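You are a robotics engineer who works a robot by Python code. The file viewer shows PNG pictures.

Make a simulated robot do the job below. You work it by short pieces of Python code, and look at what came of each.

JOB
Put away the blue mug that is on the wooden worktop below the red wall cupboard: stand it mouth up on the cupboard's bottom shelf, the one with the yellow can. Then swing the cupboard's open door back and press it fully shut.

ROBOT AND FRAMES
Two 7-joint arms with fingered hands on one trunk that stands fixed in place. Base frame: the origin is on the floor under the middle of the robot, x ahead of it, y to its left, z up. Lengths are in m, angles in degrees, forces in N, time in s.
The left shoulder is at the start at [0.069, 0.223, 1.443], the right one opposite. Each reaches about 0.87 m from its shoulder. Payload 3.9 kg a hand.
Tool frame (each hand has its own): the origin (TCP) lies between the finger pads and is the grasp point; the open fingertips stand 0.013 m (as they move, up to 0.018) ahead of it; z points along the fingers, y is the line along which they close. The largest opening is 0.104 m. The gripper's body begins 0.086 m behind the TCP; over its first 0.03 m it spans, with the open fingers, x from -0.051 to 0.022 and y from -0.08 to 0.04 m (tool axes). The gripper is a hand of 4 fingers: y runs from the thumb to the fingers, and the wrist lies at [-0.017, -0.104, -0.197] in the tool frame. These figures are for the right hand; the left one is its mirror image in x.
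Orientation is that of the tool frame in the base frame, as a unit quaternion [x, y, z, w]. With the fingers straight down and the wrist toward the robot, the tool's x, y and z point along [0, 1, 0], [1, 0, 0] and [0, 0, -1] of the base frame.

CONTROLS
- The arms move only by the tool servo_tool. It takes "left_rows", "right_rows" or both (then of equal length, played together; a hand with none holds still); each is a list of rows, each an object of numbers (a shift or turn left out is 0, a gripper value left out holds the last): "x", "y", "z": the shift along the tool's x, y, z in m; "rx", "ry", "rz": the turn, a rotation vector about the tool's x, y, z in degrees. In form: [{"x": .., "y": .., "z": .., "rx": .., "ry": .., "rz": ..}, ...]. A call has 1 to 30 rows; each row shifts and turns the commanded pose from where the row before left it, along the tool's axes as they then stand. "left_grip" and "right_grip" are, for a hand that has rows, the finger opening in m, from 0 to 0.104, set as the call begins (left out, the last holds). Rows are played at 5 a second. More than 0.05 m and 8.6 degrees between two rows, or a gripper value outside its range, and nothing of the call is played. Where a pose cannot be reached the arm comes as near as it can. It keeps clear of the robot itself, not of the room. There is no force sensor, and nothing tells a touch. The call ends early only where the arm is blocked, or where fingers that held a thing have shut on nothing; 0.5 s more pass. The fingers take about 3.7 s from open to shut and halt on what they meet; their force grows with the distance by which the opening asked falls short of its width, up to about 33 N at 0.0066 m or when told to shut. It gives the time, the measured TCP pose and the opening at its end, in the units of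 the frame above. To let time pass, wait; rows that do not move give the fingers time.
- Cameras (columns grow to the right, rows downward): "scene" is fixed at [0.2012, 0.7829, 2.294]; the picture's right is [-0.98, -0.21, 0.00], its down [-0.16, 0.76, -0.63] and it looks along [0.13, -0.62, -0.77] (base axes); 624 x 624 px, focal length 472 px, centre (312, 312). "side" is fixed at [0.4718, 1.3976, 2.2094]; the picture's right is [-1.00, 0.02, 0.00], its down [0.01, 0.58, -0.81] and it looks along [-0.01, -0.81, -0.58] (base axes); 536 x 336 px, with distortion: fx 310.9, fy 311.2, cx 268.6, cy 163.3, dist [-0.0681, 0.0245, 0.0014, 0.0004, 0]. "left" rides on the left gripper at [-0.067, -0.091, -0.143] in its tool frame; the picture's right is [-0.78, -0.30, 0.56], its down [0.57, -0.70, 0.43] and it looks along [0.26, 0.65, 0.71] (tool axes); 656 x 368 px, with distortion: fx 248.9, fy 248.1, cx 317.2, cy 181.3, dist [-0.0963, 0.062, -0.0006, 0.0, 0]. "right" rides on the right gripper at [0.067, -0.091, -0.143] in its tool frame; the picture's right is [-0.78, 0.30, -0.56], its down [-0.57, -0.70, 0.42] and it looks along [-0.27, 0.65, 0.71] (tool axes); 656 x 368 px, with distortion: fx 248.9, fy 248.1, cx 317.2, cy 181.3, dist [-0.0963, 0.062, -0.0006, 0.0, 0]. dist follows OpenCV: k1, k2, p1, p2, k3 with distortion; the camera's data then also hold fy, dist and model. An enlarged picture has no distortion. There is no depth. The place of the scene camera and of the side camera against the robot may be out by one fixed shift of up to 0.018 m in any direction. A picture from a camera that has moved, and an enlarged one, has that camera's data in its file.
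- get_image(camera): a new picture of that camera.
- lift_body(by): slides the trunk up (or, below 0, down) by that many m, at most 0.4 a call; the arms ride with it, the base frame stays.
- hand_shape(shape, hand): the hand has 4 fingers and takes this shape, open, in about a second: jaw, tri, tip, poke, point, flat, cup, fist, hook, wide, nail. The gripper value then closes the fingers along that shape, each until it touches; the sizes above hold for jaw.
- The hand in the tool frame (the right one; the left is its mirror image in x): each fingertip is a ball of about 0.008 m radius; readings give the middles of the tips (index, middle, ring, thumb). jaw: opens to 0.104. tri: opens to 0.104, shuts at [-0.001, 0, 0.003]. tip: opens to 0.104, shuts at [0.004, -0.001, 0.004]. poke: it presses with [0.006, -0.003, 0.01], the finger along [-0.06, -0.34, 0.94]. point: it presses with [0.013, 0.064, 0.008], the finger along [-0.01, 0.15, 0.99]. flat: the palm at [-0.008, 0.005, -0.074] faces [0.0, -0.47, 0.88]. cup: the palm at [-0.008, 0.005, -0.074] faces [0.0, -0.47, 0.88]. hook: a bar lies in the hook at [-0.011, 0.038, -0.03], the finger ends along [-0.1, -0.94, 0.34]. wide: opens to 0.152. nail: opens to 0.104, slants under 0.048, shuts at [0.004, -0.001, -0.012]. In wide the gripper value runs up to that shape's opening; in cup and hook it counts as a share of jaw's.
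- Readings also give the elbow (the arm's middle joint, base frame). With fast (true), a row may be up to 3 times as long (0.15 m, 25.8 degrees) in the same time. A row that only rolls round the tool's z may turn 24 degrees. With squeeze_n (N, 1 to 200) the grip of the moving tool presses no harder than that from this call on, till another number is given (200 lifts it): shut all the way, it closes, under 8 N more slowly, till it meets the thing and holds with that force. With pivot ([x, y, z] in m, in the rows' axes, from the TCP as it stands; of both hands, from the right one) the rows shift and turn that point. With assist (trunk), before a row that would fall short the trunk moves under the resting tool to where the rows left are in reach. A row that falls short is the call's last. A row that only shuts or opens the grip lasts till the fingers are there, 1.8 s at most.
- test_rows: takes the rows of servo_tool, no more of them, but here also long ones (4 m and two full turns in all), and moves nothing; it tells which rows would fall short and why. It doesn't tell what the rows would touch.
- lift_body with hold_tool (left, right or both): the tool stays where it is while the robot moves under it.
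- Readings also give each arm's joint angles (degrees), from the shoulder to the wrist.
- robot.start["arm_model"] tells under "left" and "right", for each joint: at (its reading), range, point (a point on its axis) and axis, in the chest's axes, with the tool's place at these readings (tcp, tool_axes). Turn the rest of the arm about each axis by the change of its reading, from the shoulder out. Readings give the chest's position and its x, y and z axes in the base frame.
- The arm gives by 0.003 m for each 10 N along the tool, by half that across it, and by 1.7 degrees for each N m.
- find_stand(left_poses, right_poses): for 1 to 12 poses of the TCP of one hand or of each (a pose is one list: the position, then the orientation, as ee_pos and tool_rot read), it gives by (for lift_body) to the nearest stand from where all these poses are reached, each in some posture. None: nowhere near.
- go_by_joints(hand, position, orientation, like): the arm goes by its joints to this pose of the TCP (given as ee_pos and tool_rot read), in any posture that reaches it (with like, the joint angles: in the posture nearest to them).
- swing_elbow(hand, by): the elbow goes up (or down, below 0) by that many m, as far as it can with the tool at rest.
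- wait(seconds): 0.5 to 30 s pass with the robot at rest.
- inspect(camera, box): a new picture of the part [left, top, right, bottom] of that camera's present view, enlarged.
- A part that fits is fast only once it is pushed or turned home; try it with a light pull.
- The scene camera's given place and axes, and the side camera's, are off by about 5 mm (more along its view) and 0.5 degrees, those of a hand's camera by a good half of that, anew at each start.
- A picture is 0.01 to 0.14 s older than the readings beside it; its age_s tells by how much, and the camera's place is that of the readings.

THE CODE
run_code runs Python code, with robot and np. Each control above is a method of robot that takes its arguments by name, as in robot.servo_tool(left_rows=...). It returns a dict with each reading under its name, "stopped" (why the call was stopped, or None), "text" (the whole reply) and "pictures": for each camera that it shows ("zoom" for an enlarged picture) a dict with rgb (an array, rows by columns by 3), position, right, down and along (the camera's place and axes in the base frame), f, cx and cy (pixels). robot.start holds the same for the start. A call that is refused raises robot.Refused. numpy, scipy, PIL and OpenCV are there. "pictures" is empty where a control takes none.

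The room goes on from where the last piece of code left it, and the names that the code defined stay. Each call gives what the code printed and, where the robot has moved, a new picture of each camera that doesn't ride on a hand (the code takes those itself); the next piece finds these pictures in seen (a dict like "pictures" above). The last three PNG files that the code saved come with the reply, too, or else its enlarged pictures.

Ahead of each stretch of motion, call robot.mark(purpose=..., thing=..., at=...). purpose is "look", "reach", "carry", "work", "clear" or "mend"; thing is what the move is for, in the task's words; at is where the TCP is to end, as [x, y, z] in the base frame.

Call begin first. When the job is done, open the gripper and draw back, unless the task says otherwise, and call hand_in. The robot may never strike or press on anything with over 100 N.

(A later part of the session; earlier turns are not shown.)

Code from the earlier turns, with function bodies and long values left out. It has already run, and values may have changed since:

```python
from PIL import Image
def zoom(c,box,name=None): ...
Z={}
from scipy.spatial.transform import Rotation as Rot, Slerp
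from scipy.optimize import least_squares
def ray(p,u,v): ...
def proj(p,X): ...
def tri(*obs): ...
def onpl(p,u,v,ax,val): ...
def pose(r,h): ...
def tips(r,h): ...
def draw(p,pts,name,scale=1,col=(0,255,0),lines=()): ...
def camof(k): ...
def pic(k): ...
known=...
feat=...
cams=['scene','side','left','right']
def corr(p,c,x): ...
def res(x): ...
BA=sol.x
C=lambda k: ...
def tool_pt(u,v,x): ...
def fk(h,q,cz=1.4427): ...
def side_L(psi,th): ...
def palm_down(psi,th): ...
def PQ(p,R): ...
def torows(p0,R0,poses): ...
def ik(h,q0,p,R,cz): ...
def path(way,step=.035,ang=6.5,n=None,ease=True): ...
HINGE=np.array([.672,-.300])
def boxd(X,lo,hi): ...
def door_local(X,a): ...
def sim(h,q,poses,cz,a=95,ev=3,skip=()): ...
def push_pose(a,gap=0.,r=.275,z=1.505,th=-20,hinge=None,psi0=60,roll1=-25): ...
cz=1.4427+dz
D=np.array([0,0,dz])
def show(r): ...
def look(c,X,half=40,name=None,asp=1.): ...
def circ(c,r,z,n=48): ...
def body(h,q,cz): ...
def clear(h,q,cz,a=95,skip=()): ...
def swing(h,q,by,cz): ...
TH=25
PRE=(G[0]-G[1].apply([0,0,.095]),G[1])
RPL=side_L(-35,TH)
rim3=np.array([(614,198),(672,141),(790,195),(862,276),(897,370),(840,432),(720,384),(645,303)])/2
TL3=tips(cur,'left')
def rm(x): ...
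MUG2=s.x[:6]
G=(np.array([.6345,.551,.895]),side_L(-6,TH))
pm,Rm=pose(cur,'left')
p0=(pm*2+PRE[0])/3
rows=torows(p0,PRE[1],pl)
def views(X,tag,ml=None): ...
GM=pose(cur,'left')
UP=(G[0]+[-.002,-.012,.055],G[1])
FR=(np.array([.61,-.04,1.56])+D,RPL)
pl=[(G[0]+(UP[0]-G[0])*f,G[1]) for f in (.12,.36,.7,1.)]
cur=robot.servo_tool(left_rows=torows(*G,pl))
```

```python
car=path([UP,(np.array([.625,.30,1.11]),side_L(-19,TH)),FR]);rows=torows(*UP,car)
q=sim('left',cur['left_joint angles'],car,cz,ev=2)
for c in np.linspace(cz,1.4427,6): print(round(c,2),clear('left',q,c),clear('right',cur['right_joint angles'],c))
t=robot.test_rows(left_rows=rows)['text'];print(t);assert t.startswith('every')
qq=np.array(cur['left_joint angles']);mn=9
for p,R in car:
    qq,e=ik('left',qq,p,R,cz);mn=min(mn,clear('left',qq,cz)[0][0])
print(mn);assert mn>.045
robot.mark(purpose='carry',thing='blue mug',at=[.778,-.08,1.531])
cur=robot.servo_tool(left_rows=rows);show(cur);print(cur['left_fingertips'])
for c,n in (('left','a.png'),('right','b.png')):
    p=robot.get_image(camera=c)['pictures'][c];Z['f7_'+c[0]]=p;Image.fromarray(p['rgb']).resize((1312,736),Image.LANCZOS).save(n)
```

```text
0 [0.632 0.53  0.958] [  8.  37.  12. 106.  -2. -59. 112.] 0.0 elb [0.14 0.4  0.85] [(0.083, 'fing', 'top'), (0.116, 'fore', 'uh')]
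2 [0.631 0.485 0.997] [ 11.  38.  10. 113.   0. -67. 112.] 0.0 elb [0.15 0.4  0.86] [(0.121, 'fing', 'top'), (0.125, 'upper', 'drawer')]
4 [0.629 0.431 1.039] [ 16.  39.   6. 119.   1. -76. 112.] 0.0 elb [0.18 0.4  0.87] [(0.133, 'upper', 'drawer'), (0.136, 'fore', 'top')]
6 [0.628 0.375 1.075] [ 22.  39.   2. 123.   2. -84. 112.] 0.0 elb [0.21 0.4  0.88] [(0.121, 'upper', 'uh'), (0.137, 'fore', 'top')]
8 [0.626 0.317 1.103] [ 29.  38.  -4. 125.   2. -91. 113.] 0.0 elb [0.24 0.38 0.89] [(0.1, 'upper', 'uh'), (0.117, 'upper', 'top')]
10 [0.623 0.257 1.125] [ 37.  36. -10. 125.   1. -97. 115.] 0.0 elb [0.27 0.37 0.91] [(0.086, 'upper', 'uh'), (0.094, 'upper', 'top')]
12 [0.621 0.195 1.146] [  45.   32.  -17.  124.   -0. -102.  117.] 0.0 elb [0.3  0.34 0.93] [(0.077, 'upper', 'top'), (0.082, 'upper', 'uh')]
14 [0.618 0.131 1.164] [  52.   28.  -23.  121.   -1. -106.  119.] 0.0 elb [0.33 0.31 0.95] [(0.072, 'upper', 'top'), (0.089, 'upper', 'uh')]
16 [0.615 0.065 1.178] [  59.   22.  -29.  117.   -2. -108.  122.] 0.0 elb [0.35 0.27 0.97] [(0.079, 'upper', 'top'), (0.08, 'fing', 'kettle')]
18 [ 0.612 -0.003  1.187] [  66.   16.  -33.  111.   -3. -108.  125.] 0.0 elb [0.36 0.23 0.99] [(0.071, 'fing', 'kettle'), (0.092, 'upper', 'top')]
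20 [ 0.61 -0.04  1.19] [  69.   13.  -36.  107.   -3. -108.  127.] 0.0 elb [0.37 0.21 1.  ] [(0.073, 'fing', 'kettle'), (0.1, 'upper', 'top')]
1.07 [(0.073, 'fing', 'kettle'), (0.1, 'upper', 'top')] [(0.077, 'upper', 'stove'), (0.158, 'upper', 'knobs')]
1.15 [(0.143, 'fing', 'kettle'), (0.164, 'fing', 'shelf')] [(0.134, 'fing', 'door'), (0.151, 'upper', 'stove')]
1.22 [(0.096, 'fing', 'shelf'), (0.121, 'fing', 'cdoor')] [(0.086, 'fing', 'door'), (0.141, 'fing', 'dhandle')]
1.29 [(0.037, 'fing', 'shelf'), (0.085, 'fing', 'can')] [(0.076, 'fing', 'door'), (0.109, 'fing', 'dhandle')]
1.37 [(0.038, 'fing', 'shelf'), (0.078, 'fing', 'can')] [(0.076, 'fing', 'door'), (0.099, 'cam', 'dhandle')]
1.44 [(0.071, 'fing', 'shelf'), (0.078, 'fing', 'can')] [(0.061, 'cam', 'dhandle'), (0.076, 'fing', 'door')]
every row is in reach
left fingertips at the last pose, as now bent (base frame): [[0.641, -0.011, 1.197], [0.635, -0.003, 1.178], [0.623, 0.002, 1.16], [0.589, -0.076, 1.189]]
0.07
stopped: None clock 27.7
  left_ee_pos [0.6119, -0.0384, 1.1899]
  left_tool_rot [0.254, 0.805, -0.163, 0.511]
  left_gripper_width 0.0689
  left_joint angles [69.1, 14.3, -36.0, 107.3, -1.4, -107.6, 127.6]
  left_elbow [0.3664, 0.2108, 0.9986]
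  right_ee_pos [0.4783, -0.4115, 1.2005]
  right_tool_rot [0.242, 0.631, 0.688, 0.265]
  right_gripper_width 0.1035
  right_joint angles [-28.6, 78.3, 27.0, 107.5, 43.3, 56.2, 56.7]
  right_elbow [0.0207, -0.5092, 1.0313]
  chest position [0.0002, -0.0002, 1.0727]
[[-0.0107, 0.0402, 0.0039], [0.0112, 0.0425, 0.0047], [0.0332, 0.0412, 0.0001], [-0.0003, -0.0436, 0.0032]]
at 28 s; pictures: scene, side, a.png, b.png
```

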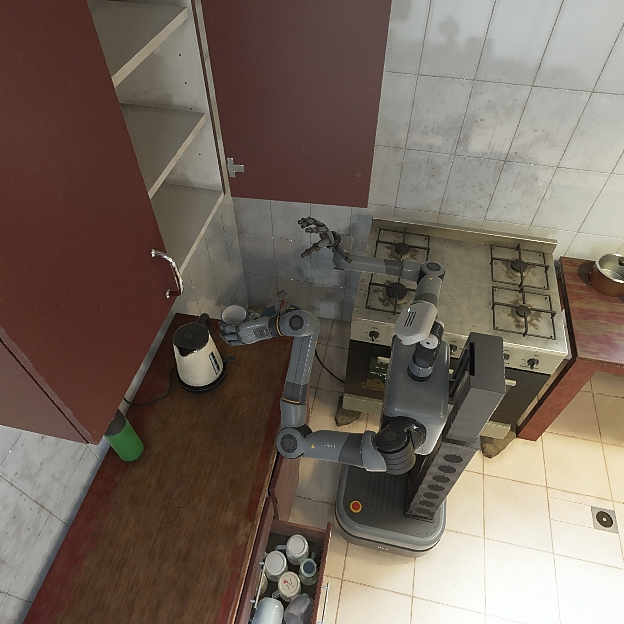

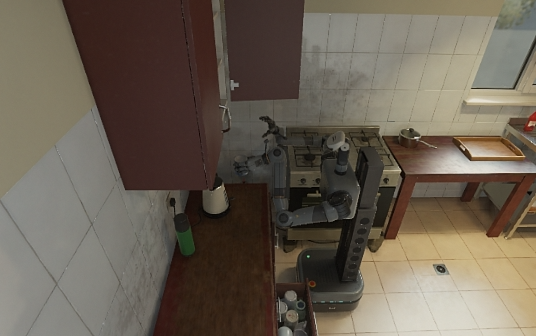

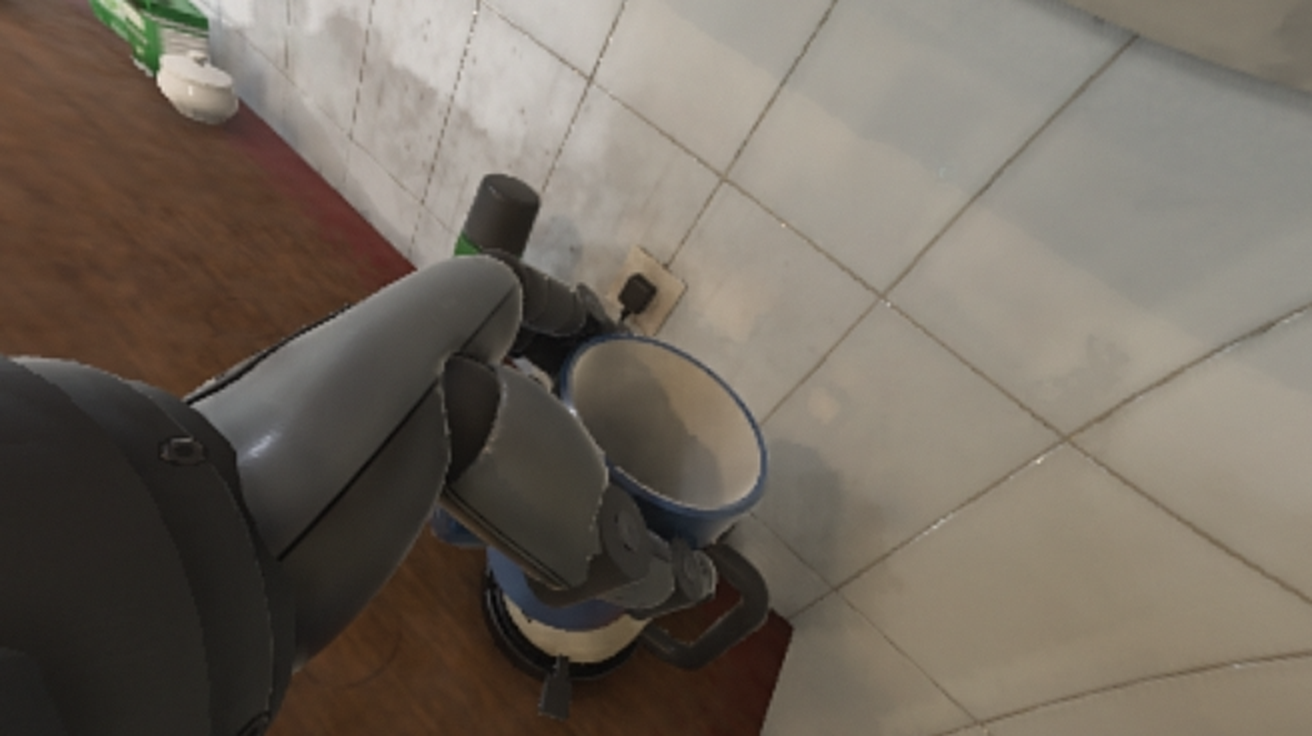

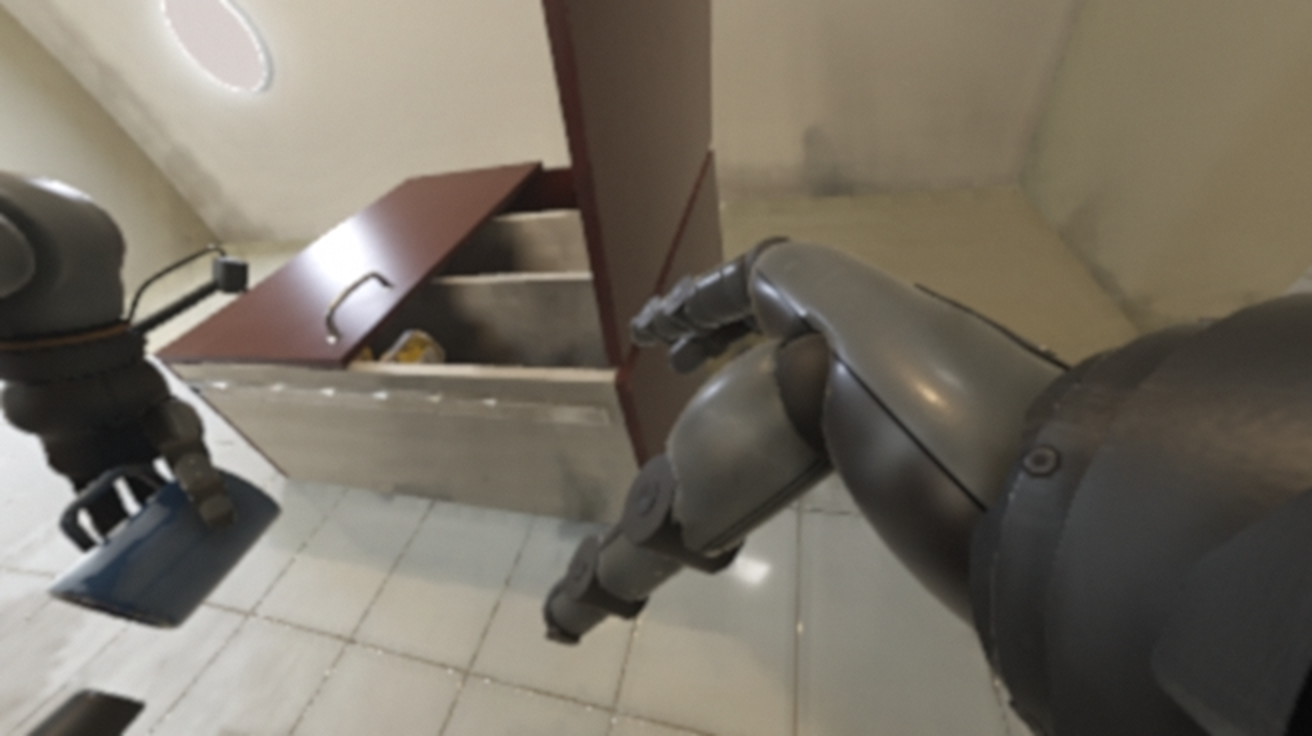

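```python
pm,Rm=pose(cur,'left')
mug_t=GM[1].inv().apply(np.array([.633,.551,.923])-GM[0])
mc=pm+Rm.apply(mug_t);print(mc)
Z['m7_r']=zoom('right',[10,195,160,330])
draw(Z['m7_r'],tips(cur,'left'),'a.png',2,lines=[circ(mc,.038,mc[2]),circ(mc,.036,mc[2]-.092)])
Z['d7_r']=zoom('right',[150,90,370,230])
def doorline(a,off,z=1.45,h=HINGE):
    ar=np.radians(a);u=np.array([-np.sin(ar),np.cos(ar),0]);nn=np.array([np.cos(ar),np.sin(ar),0])
    return np.array([np.r_[h,z]+u*s+nn*off for s in np.linspace(0,.397,20)])
ln=lambda a,b:np.linspace(a,b,20)
draw(Z['d7_r'],[[.6719,.1016,1.4504]],'b.png',2,lines=[doorline(95,0)[:15],doorline(95,.018)[:15],ln([.691,-.282,1.467],[.691,.1,1.467]),ln([.691,-.282,1.45],[.691,.1,1.45]),ln([.703,-.282,1.683],[.703,.1,1.683])])
```

```text
[ 0.6095 -0.0372  1.2188]
right (373, 656, 3) {'position': array([ 0.3388, -0.4675,  1.0968]), 'right': array([ 0.1881, -0.95  ,  0.2492]), 'down': array([ 0.75  , -0.0249, -0.661 ]), 'along': array([0.6341, 0.3112, 0.7078]), 'f': 658.0, 'cx': 948.9, 'cy': -37.3, 'age_s': 0.021}
right (373, 656, 3) {'position': array([ 0.3388, -0.4675,  1.0968]), 'right': array([ 0.1881, -0.95  ,  0.2492]), 'down': array([ 0.75  , -0.0249, -0.661 ]), 'along': array([0.6341, 0.3112, 0.7078]), 'f': 637.8, 'cx': 481.5, 'cy': 243.0, 'age_s': 0.021}
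at 28 s; pictures: a.png, b.png
```

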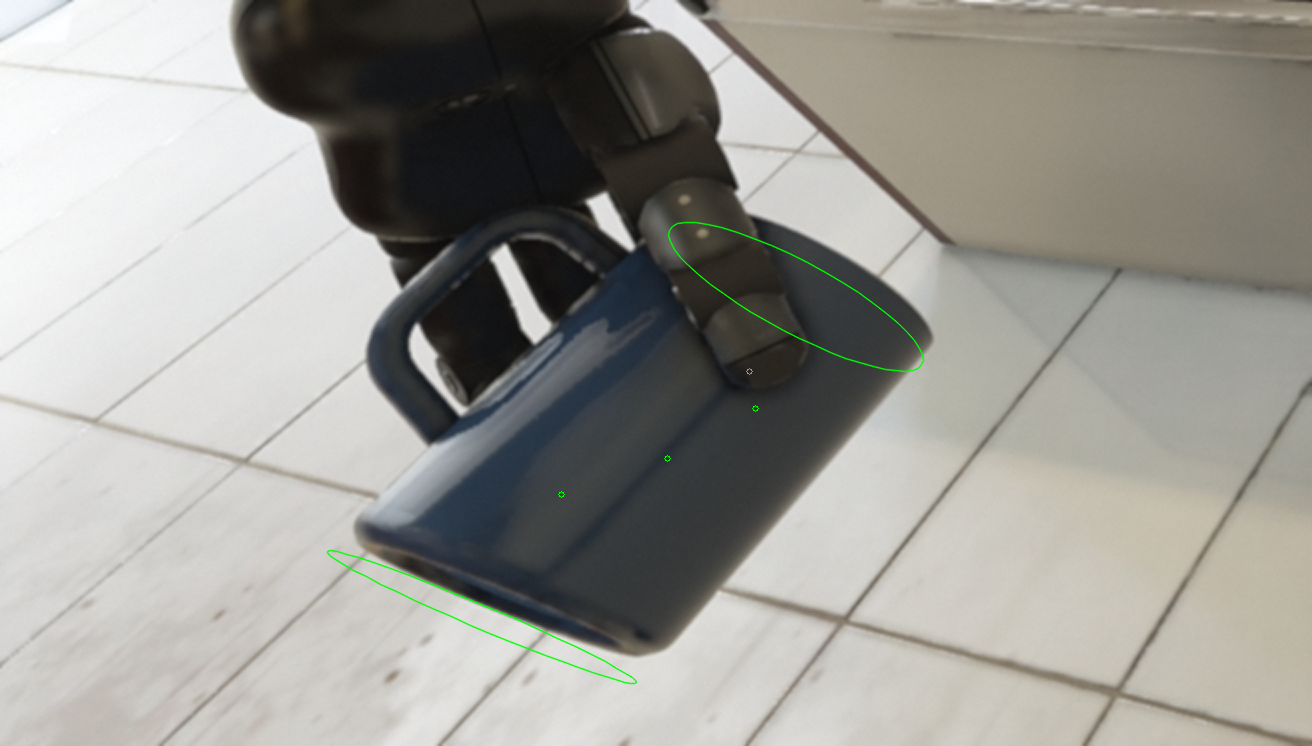

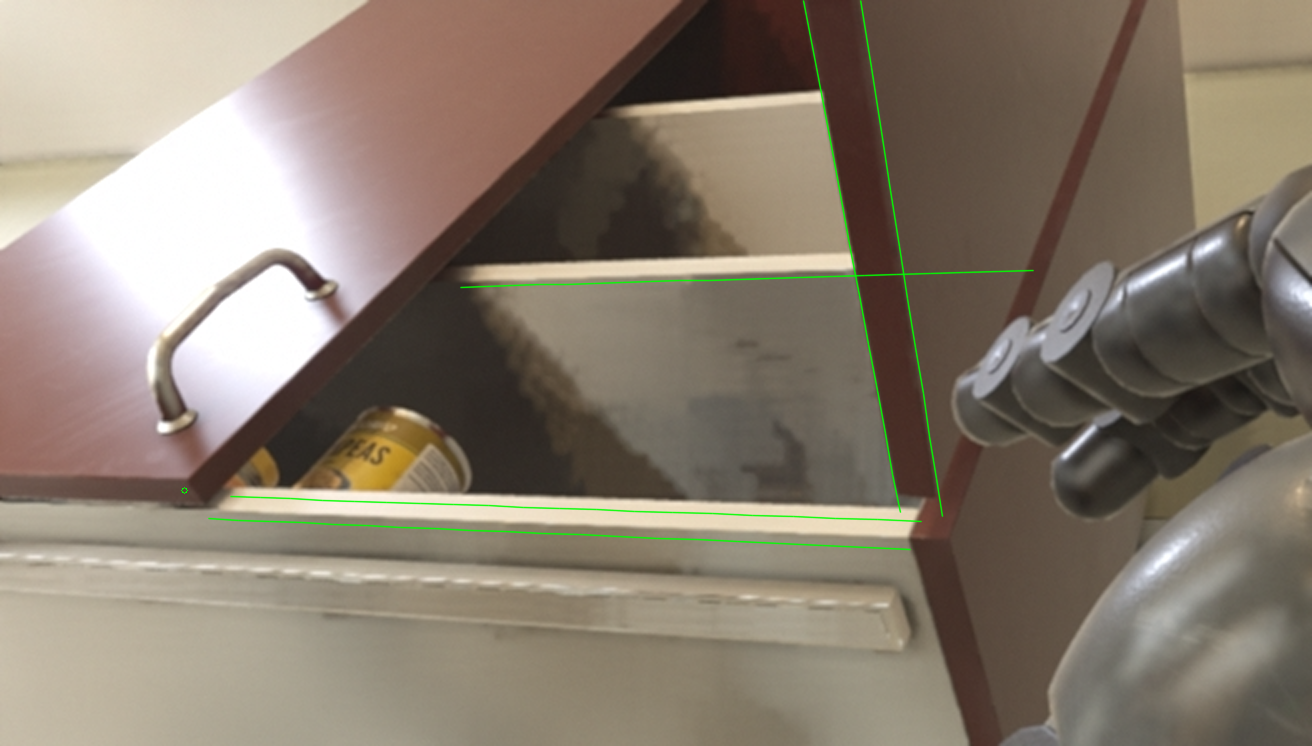

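```python
T7=tips(cur,'left');cur7=cur
robot.mark(purpose='carry',thing='blue mug',at=[.778,-.08,1.531])
cur=robot.lift_body(by=.37);show(cur);print(cur['left_fingertips'])
for c,n in (('left','a.png'),('right','b.png')):
    p=robot.get_image(camera=c)['pictures'][c];Z['f8_'+c[0]]=p
    draw(p,[[.6719,.1016,1.4504]],n,2,lines=[ln([.691,-.282,1.467],[.691,.1,1.467]),ln([.691,-.282,1.467],[.99,-.282,1.467])] if c=='left' else [])
```

```text
stopped: None clock 32.6
  left_ee_pos [0.6125, -0.0388, 1.5584]
  left_tool_rot [0.254, 0.805, -0.162, 0.51]
  left_gripper_width 0.0691
  left_joint angles [69.2, 14.4, -36.0, 107.3, -1.2, -107.6, 127.8]
  left_elbow [0.368, 0.214, 1.3708]
  right_ee_pos [0.4797, -0.4118, 1.5685]
  right_tool_rot [0.242, 0.631, 0.688, 0.265]
  right_gripper_width 0.1035
  right_joint angles [-28.9, 78.6, 27.2, 107.6, 43.7, 56.2, 56.6]
  right_elbow [0.0247, -0.5093, 1.4016]
  chest position [0.0009, -0.0008, 1.4407]
[[-0.0114, 0.0408, 0.004], [0.0115, 0.0433, 0.0042], [0.0332, 0.0412, 0.0001], [-0.0007, -0.043, 0.0037]]
at 33 s; pictures: scene, side, a.png, b.png
```

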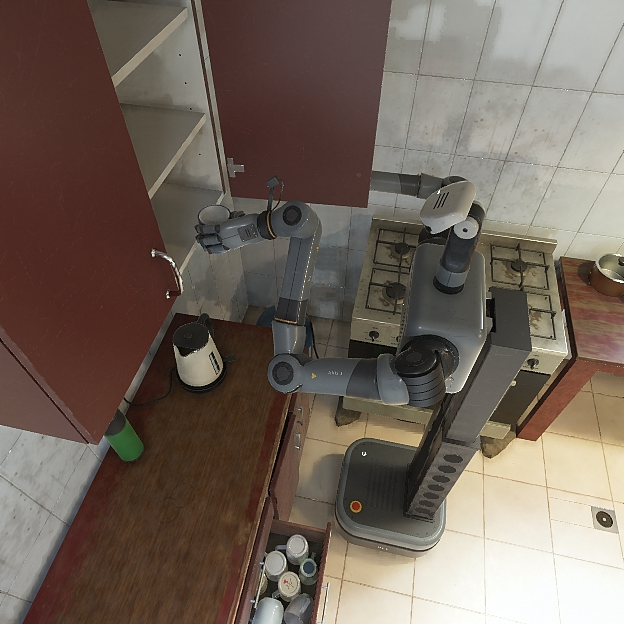

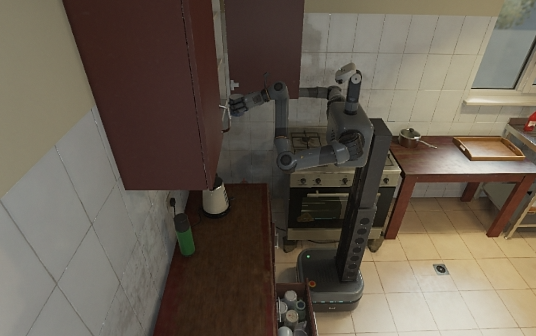

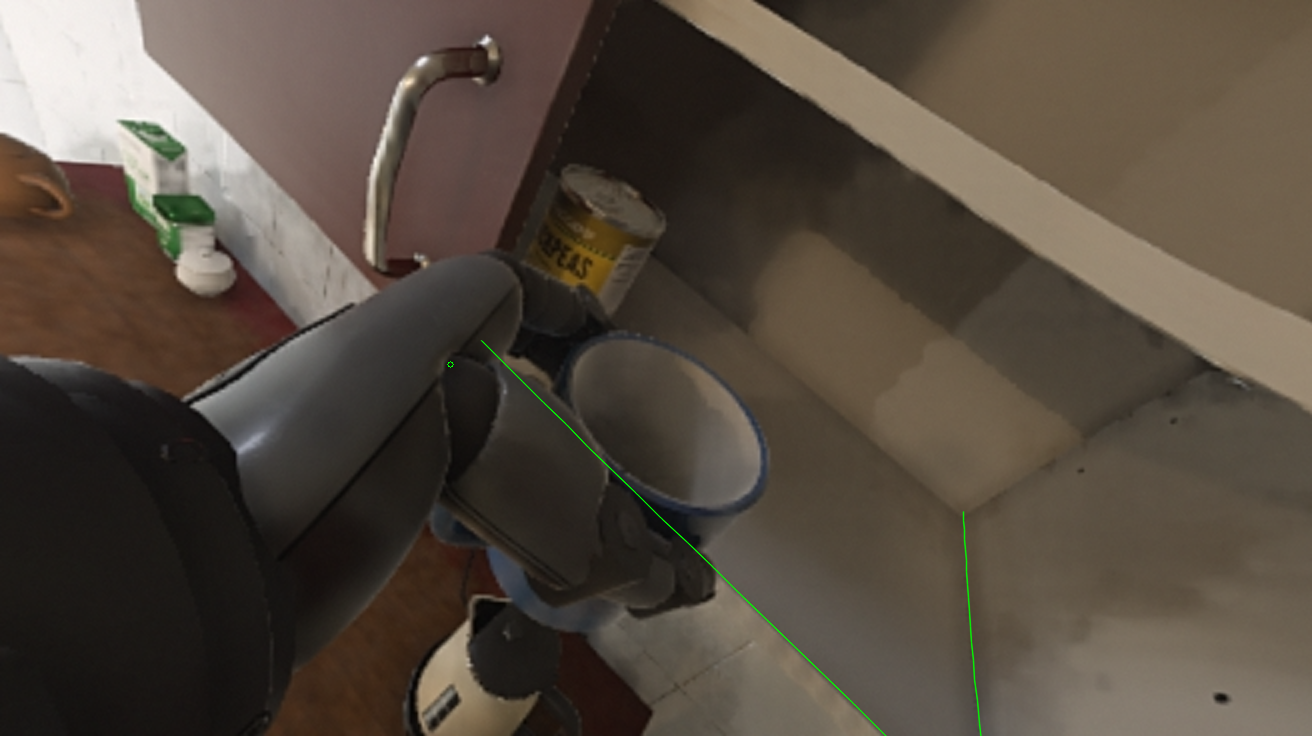

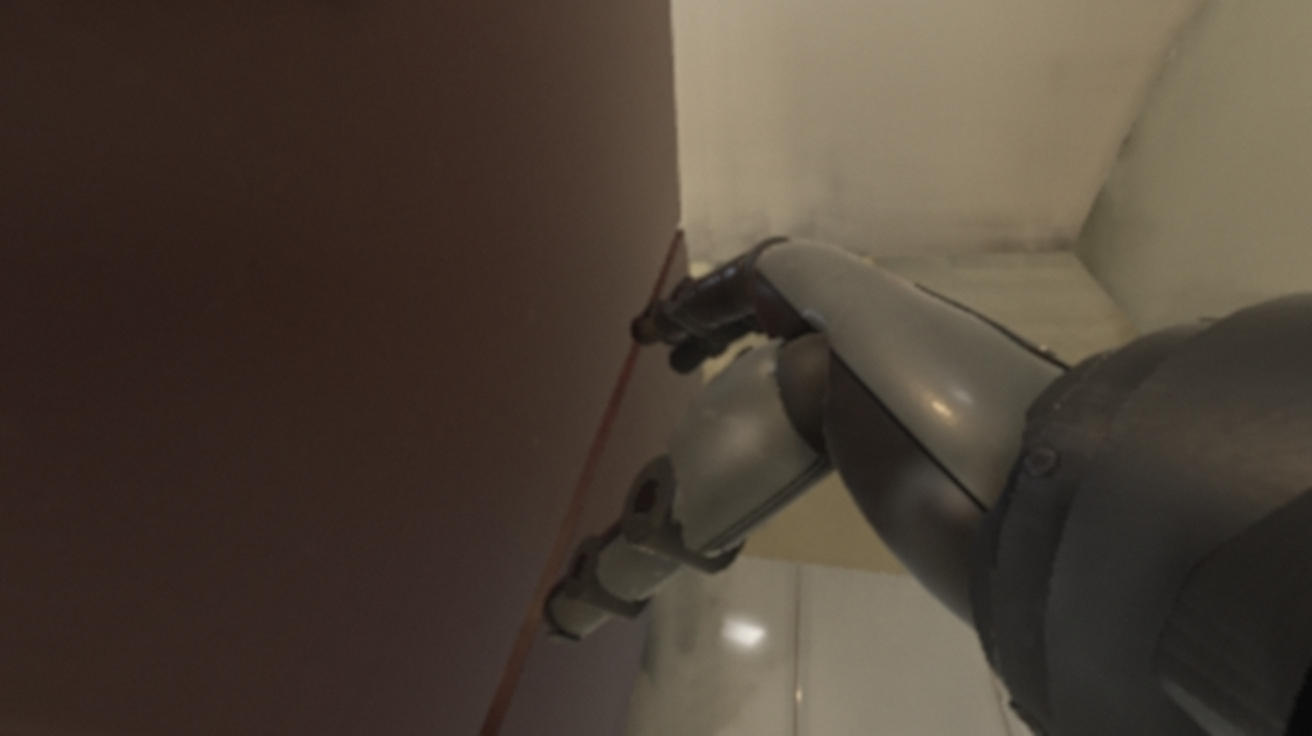

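```python
cur8=cur
Z['e8_l']=zoom('left',[300,230,520,368]);draw(Z['e8_l'],[],'a.png',2)
Z['h8_l']=zoom('left',[150,0,400,170]);draw(Z['h8_l'],[],'b.png',2)
Z['m8_sc']=zoom('scene',[160,160,290,290]);draw(Z['m8_sc'],[],'c.png',2)
```

```text
left (373, 656, 3) {'position': array([ 0.4768, -0.0537,  1.6799]), 'right': array([ 0.5125, -0.7208,  0.4666]), 'down': array([-0.2901, -0.6568, -0.6961]), 'along': array([ 0.8082,  0.2215, -0.5457]), 'f': 637.0, 'cx': 81.2, 'cy': -125.8, 'age_s': 0.032}
left (373, 656, 3) {'position': array([ 0.4768, -0.0537,  1.6799]), 'right': array([ 0.5125, -0.7208,  0.4666]), 'down': array([-0.2901, -0.6568, -0.6961]), 'along': array([ 0.8082,  0.2215, -0.5457]), 'f': 523.8, 'cx': 420.0, 'cy': 396.8, 'age_s': 0.032}
scene (624, 624, 3) {'position': array([0.2012, 0.7829, 2.294 ]), 'right': array([-0.9776, -0.2103,  0.    ]), 'down': array([-0.163 ,  0.7575, -0.6321]), 'along': array([ 0.133 , -0.618 , -0.7749]), 'f': 2267.5, 'cx': 729.6, 'cy': 729.6, 'age_s': 0.033}
at 33 s; pictures: a.png, b.png, c.png
```

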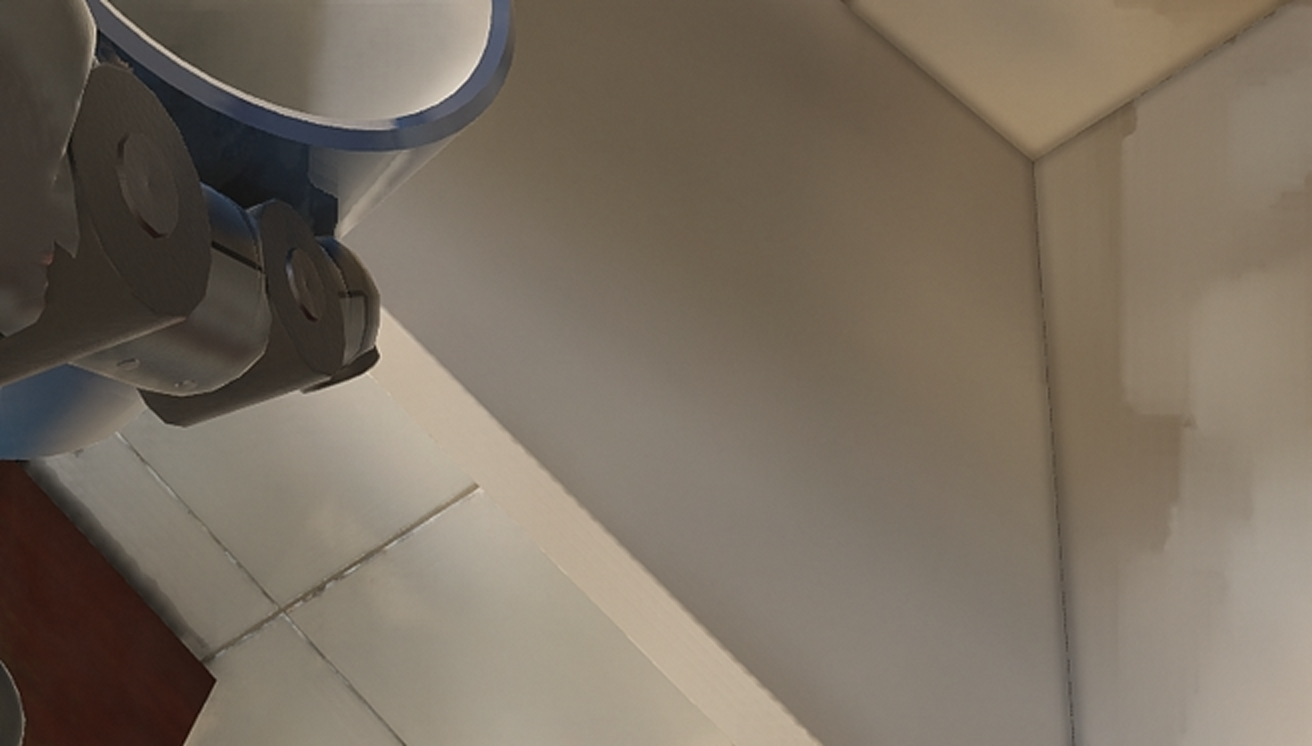

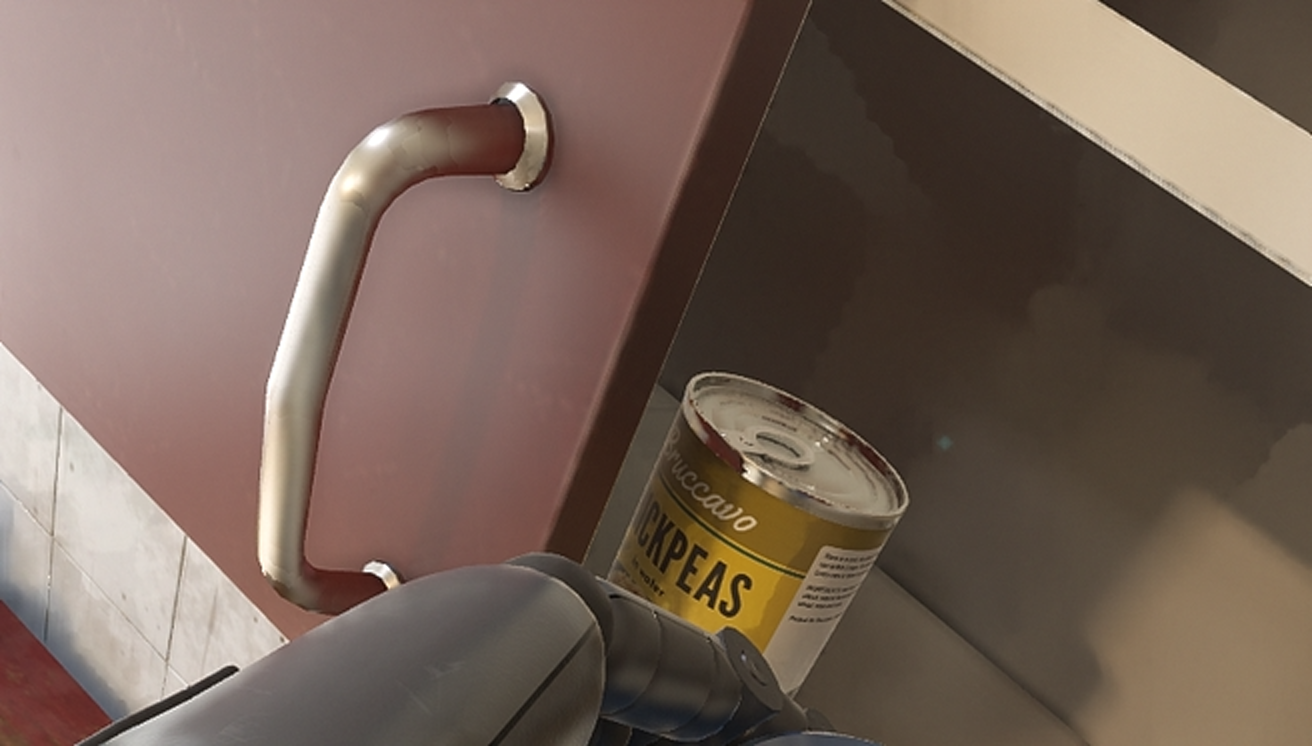

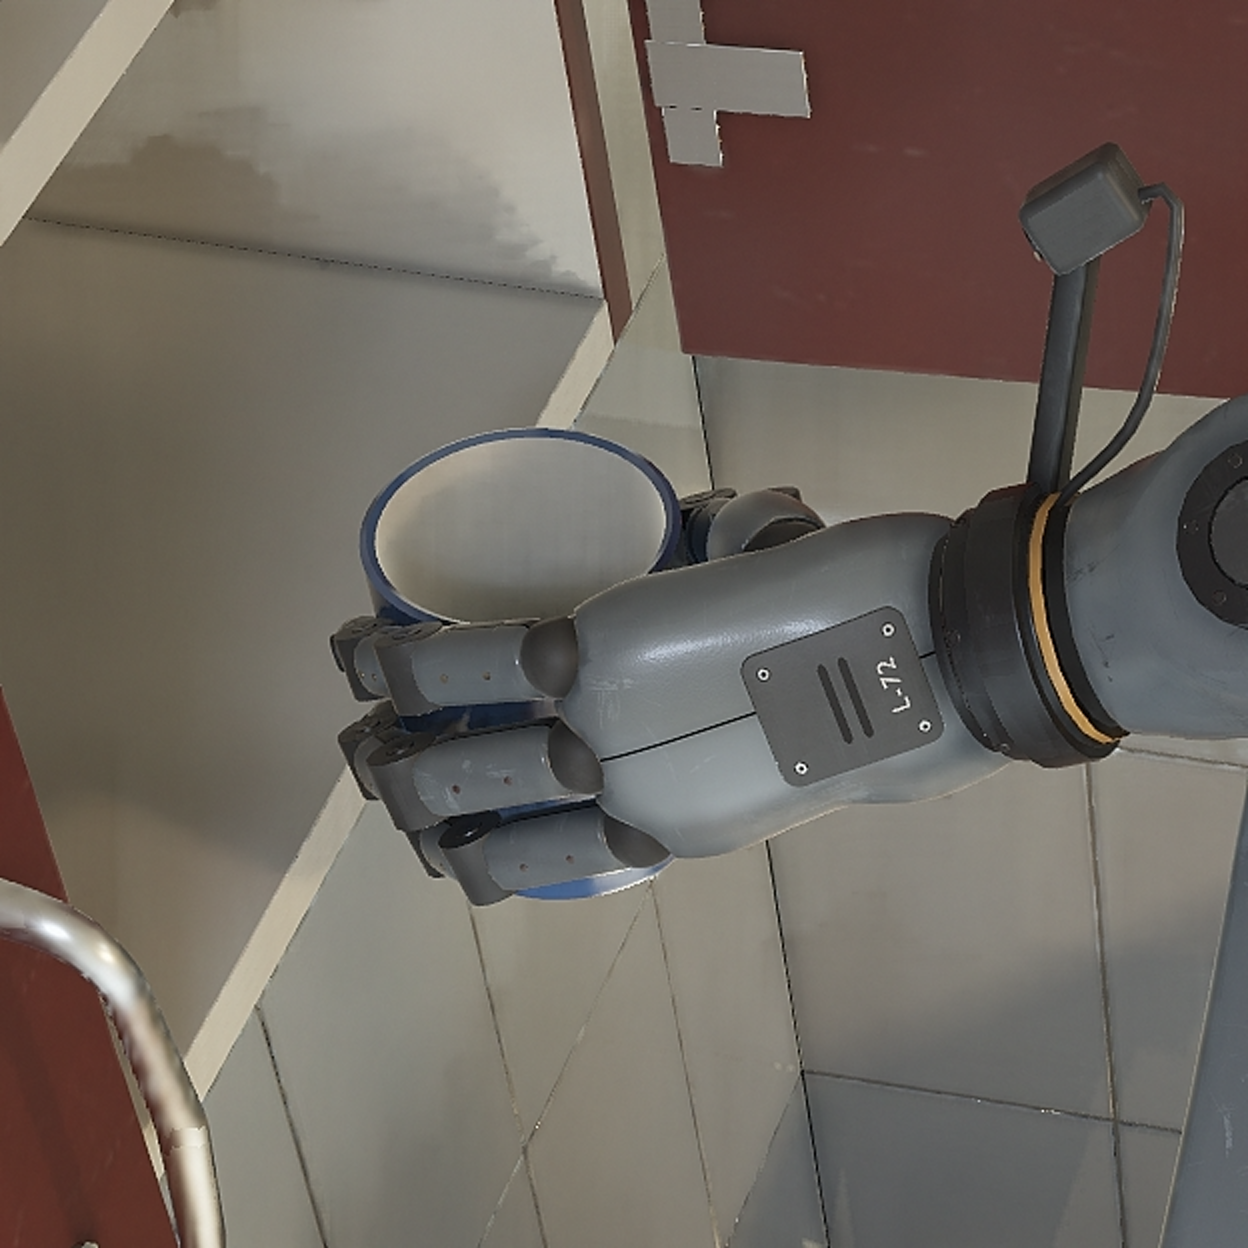

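```python
def corr2(p,c,x):
    i=cams.index(c);q=dict(p);M=np.array([p['right'],p['down'],p['along']]).T
    R=Rot.from_rotvec(M@x[6*i+3:6*i+6])
    q['position']=p['position']+M@x[6*i:6*i+3]+(x[24:27] if i<2 else 0)
    for k in ['right','down','along']: q[k]=R.apply(p[k])
    return q
feat2={k:list(v) for k,v in feat.items()}
feat2['htop']+=[('h8_l',260,68),('d7_r',160.5,145)]
feat2['hlow']+=[('d7_r',88.5,211)]
feat2['cdoor']+=[('d7_r',93.5,240)]
feat2['wb']+=[('e8_l',108,340.5)]
feat2['dh']+=[('d7_r',449,247.5),('m8_sc',341,176)]
feat2['shelfR']+=[('m8_sc',302,149),('d7_r',460.5,254.5)]
known2=known+[('m3_sc',404,208,TL3[3]),('m3_sc',279,450,TL3[0]),('m3_sd',309.5,101,TL3[3]),('m3_sd',284,212,TL3[0]),('m7_r',381,175,T7[3]),('m3_l',185,26,TL3[1])]
edge=[('e8_l',192,153.5),('e8_l',410,372),('d7_r',125,244),('d7_r',450,254),('c_r',158,183),('c_r',316,305),('h_l',355,232),('h_l',655,10),('m8_sc',94,528),('m8_sc',172,385)]
names2=list(feat2);N2=27+3*len(names2)
x0=np.r_[np.zeros(27),BA[27:],.691,1.467,0]
def res2(x):
    r=[]
    for i in range(4):
        s=1 if i<2 else .55
        r+=list(x[6*i:6*i+3]/(.004*s))+list(x[6*i+3:6*i+6]/(np.radians(.4)*s))
    r+=list(x[24:27]/.01)
    cc={}
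    def cam(k):
        if k not in cc: cc[k]=corr2(pic(k),camof(k),x)
        return cc[k]
    for k,u,v,X in known2:
        o,d=ray(cam(k),u,v);r+=list(np.cross(X-o,d)/.002)
    for j,n in enumerate(names2):
        X=x[27+3*j:30+3*j]
        for k,u,v in feat2[n]:
            o,d=ray(cam(k),u,v);L=np.linalg.norm(X-o);r+=list(np.cross(X-o,d)/(L/pic(k)['f']+.0005+(L*.001 if camof(k) in('left','right') else 0)))
    g=lambda n:x[27+3*names2.index(n):30+3*names2.index(n)]
    e0=np.array([x[N2],0,x[N2+1]]);ed=np.array([x[N2+2],1,0])
    for k,u,v in edge:
        o,d=ray(cam(k),u,v);n=np.cross(d,ed);r.append((e0-o)@n/np.linalg.norm(n)/.001)
    for u,v in rim3: r.append((np.linalg.norm(onpl(cam('m3_l'),u,v,2,g('mug')[2])[:2]-g('mug')[:2])-.0378)/.0015)
    r+=[(g('shelfR')[2]-x[N2+1])/.001,(g('dh')[2]-g('df')[2])/.001,(g('dh')[2]-g('cdoor')[2])/.001,(g('wb')[2]-g('wf')[2])/.002]+list((g('htop')-g('hlow'))[:2]/.001)
    return np.array(r)
sol2=least_squares(res2,x0,loss='soft_l1');BA2=sol2.x
print(sol2.cost,BA2[:24].reshape(4,6),BA2[24:27]);sd=np.sqrt(np.diag(np.linalg.inv(sol2.jac.T@sol2.jac)))
for j,n in enumerate(names2): print(n,BA2[27+3*j:30+3*j],sd[27+3*j:30+3*j])
print('edge',BA2[N2:],sd[N2:])
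C2=lambda k:corr2(pic(k),camof(k),BA2)
print('shelf2 underside',onpl(C2('h8_l'),550,73,0,.703),'can top',tri((C2('h8_l'),397,223),(C2('c_r'),226,81)))
print('door outer',[onpl(C2('d7_r'),u,v,2,BA2[27+3*names2.index('dh')+2]) for u,v in [(427,0),(467,248)]])
```

```text
19.790871488147854 [[ 0.0005 -0.0005 -0.0058  0.0056  0.003  -0.0039]
 [-0.0011  0.0008  0.0096 -0.0028 -0.0016 -0.0037]
 [-0.0011 -0.0015 -0.0024  0.0037  0.0008  0.0024]
 [ 0.0003  0.0013 -0.0046 -0.0001  0.0003  0.0006]] [ 0.0011 -0.0086  0.0007]
mug [0.6308 0.5518 0.9252] [0.0012 0.0011 0.0013]
cdoor [0.6688 0.1032 1.4526] [0.0017 0.0017 0.0017]
htop [0.6681 0.1465 1.6241] [0.001  0.001  0.0012]
hlow [0.6679 0.1464 1.4973] [0.001  0.0011 0.0016]
dh [ 0.6667 -0.281   1.4528] [0.0014 0.002  0.0017]
df [ 0.2723 -0.3151  1.4528] [0.0018 0.0036 0.0019]
wb [ 0.984  -0.2866  0.8304] [0.0069 0.0049 0.0105]
wf [ 0.4509 -0.3006  0.8304] [0.0031 0.0111 0.0105]
knob [ 0.782  -0.0329  1.0675] [0.0033 0.0034 0.0058]
lever [ 0.6849 -0.1004  0.8696] [0.0024 0.0034 0.0055]
flask [0.8946 0.2872 1.0923] [0.0026 0.0026 0.0037]
shelfR [ 0.6893 -0.2806  1.4687] [0.0015 0.002  0.0014]
shelf2R [ 0.7009 -0.2786  1.7025] [0.0031 0.0076 0.0039]
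edge [0.6881 1.4689 0.0007] [0.0008 0.0012 0.0041]
shelf2 underside [0.703  0.0393 1.6827] can top (array([0.7542, 0.0965, 1.5775]), [0.0006, 0.0006])
door outer [array([ 0.4645, -0.3153,  1.4528]), array([ 0.6654, -0.2976,  1.4528])]
at 33 s; pictures: none, as the robot has not moved
```

```python
pm,Rm=pose(cur,'left');print((RPL.inv()*Rm).as_rotvec(degrees=True))
czu=cur['chest position'][2]
IN=(np.array([.775,-.08,1.5365]),RPL)
ins=path([(pm,RPL),(np.array([.745,-.0725,1.551]),RPL),IN],step=.022);rows=torows(pm,RPL,ins)
sim('left',cur['left_joint angles'],ins,czu,ev=2)
t=robot.test_rows(left_rows=rows)['text'];print(t);assert t.startswith('every')
robot.mark(purpose='carry',thing='blue mug',at=[.775,-.08,1.53])
cur=robot.servo_tool(left_rows=rows);show(cur);print(cur['left_fingertips'])
Z['p9_l']=zoom('left',[150,150,470,368]);draw(Z['p9_l'],[],'a.png',2)
Z['p9_sc']=zoom('scene',[130,160,250,280]);draw(Z['p9_sc'],[],'b.png',2)
Z['b9_l']=zoom('left',[215,262,335,332]);draw(Z['b9_l'],[],'c.png',2)
```

```text
[ 0.1213  0.2567 -0.0534]
0 [ 0.62  -0.041  1.558] [  70.   14.  -36.  105.   -1. -106.  128.] 0.0 elb [0.37 0.21 1.37] [(0.063, 'fing', 'shelf'), (0.071, 'fing', 'can')]
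2 [ 0.657 -0.05   1.558] [  72.   14.  -36.   97.   -0. -100.  129.] 0.0 elb [0.37 0.21 1.38] [(0.046, 'fing', 'shelf'), (0.055, 'fing', 'can')]
4 [ 0.697 -0.06   1.556] [ 75.  13. -37.  88.   1. -93. 129.] 0.0 elb [0.37 0.2  1.39] [(0.043, 'fing', 'shelf'), (0.049, 'fing', 'can')]
6 [ 0.736 -0.07   1.552] [ 78.  11. -38.  77.   2. -86. 130.] 0.0 elb [0.37 0.18 1.41] [(0.039, 'fing', 'shelf'), (0.046, 'hand', 'can')]
8 [ 0.769 -0.078  1.54 ] [ 81.  10. -39.  67.   2. -80. 131.] 0.0 elb [0.37 0.17 1.42] [(0.028, 'fing', 'shelf'), (0.04, 'cam', 'shelf2')]
9 [ 0.775 -0.08   1.536] [ 81.   9. -39.  65.   3. -78. 132.] 0.0 elb [0.37 0.17 1.42] [(0.024, 'fing', 'shelf'), (0.035, 'cam', 'shelf2')]
every row is in reach
left fingertips at the last pose, as now bent (base frame): [[0.804, -0.05, 1.546], [0.797, -0.043, 1.526], [0.786, -0.038, 1.508], [0.752, -0.116, 1.538]]
stopped: None clock 35.9
  left_ee_pos [0.7752, -0.0794, 1.5377]
  left_tool_rot [0.254, 0.805, -0.163, 0.511]
  left_gripper_width 0.0687
  left_joint angles [82.1, 11.5, -42.1, 66.8, 5.5, -78.8, 133.4]
  left_elbow [0.3772, 0.18, 1.4279]
  right_ee_pos [0.4789, -0.4119, 1.5689]
  right_tool_rot [0.242, 0.631, 0.688, 0.265]
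  right_gripper_width 0.1035
  right_joint angles [-28.9, 78.6, 27.0, 107.5, 43.6, 56.4, 56.5]
  right_elbow [0.0234, -0.5082, 1.4048]
  chest position [0.0002, -0.0006, 1.4438]
[[-0.0114, 0.0408, 0.004], [0.0115, 0.0433, 0.0042], [0.0332, 0.0412, 0.0001], [-0.0004, -0.0433, 0.0028]]
left (373, 656, 3) {'position': array([ 0.6393, -0.0938,  1.6599]), 'right': array([ 0.5125, -0.7202,  0.4675]), 'down': array([-0.2887, -0.6573, -0.6962]), 'along': array([ 0.8087,  0.2218, -0.5448]), 'f': 409.3, 'cx': 340.3, 'cy': 53.0, 'age_s': 0.021}
scene (624, 624, 3) {'position': array([0.2012, 0.7829, 2.294 ]), 'right': array([-0.9776, -0.2103,  0.    ]), 'down': array([-0.163 ,  0.7575, -0.6321]), 'along': array([ 0.133 , -0.618 , -0.7749]), 'f': 2456.4, 'cx': 946.4, 'cy': 790.4, 'age_s': 0.022}
left (373, 656, 3) {'position': array([ 0.6393, -0.0938,  1.6599]), 'right': array([ 0.5125, -0.7202,  0.4675]), 'down': array([-0.2887, -0.6573, -0.6962]), 'along': array([ 0.8087,  0.2218, -0.5448]), 'f': 1237.4, 'cx': 545.8, 'cy': -407.3, 'age_s': 0.021}
at 36 s; pictures: scene, side, a.png, b.png, c.png
```

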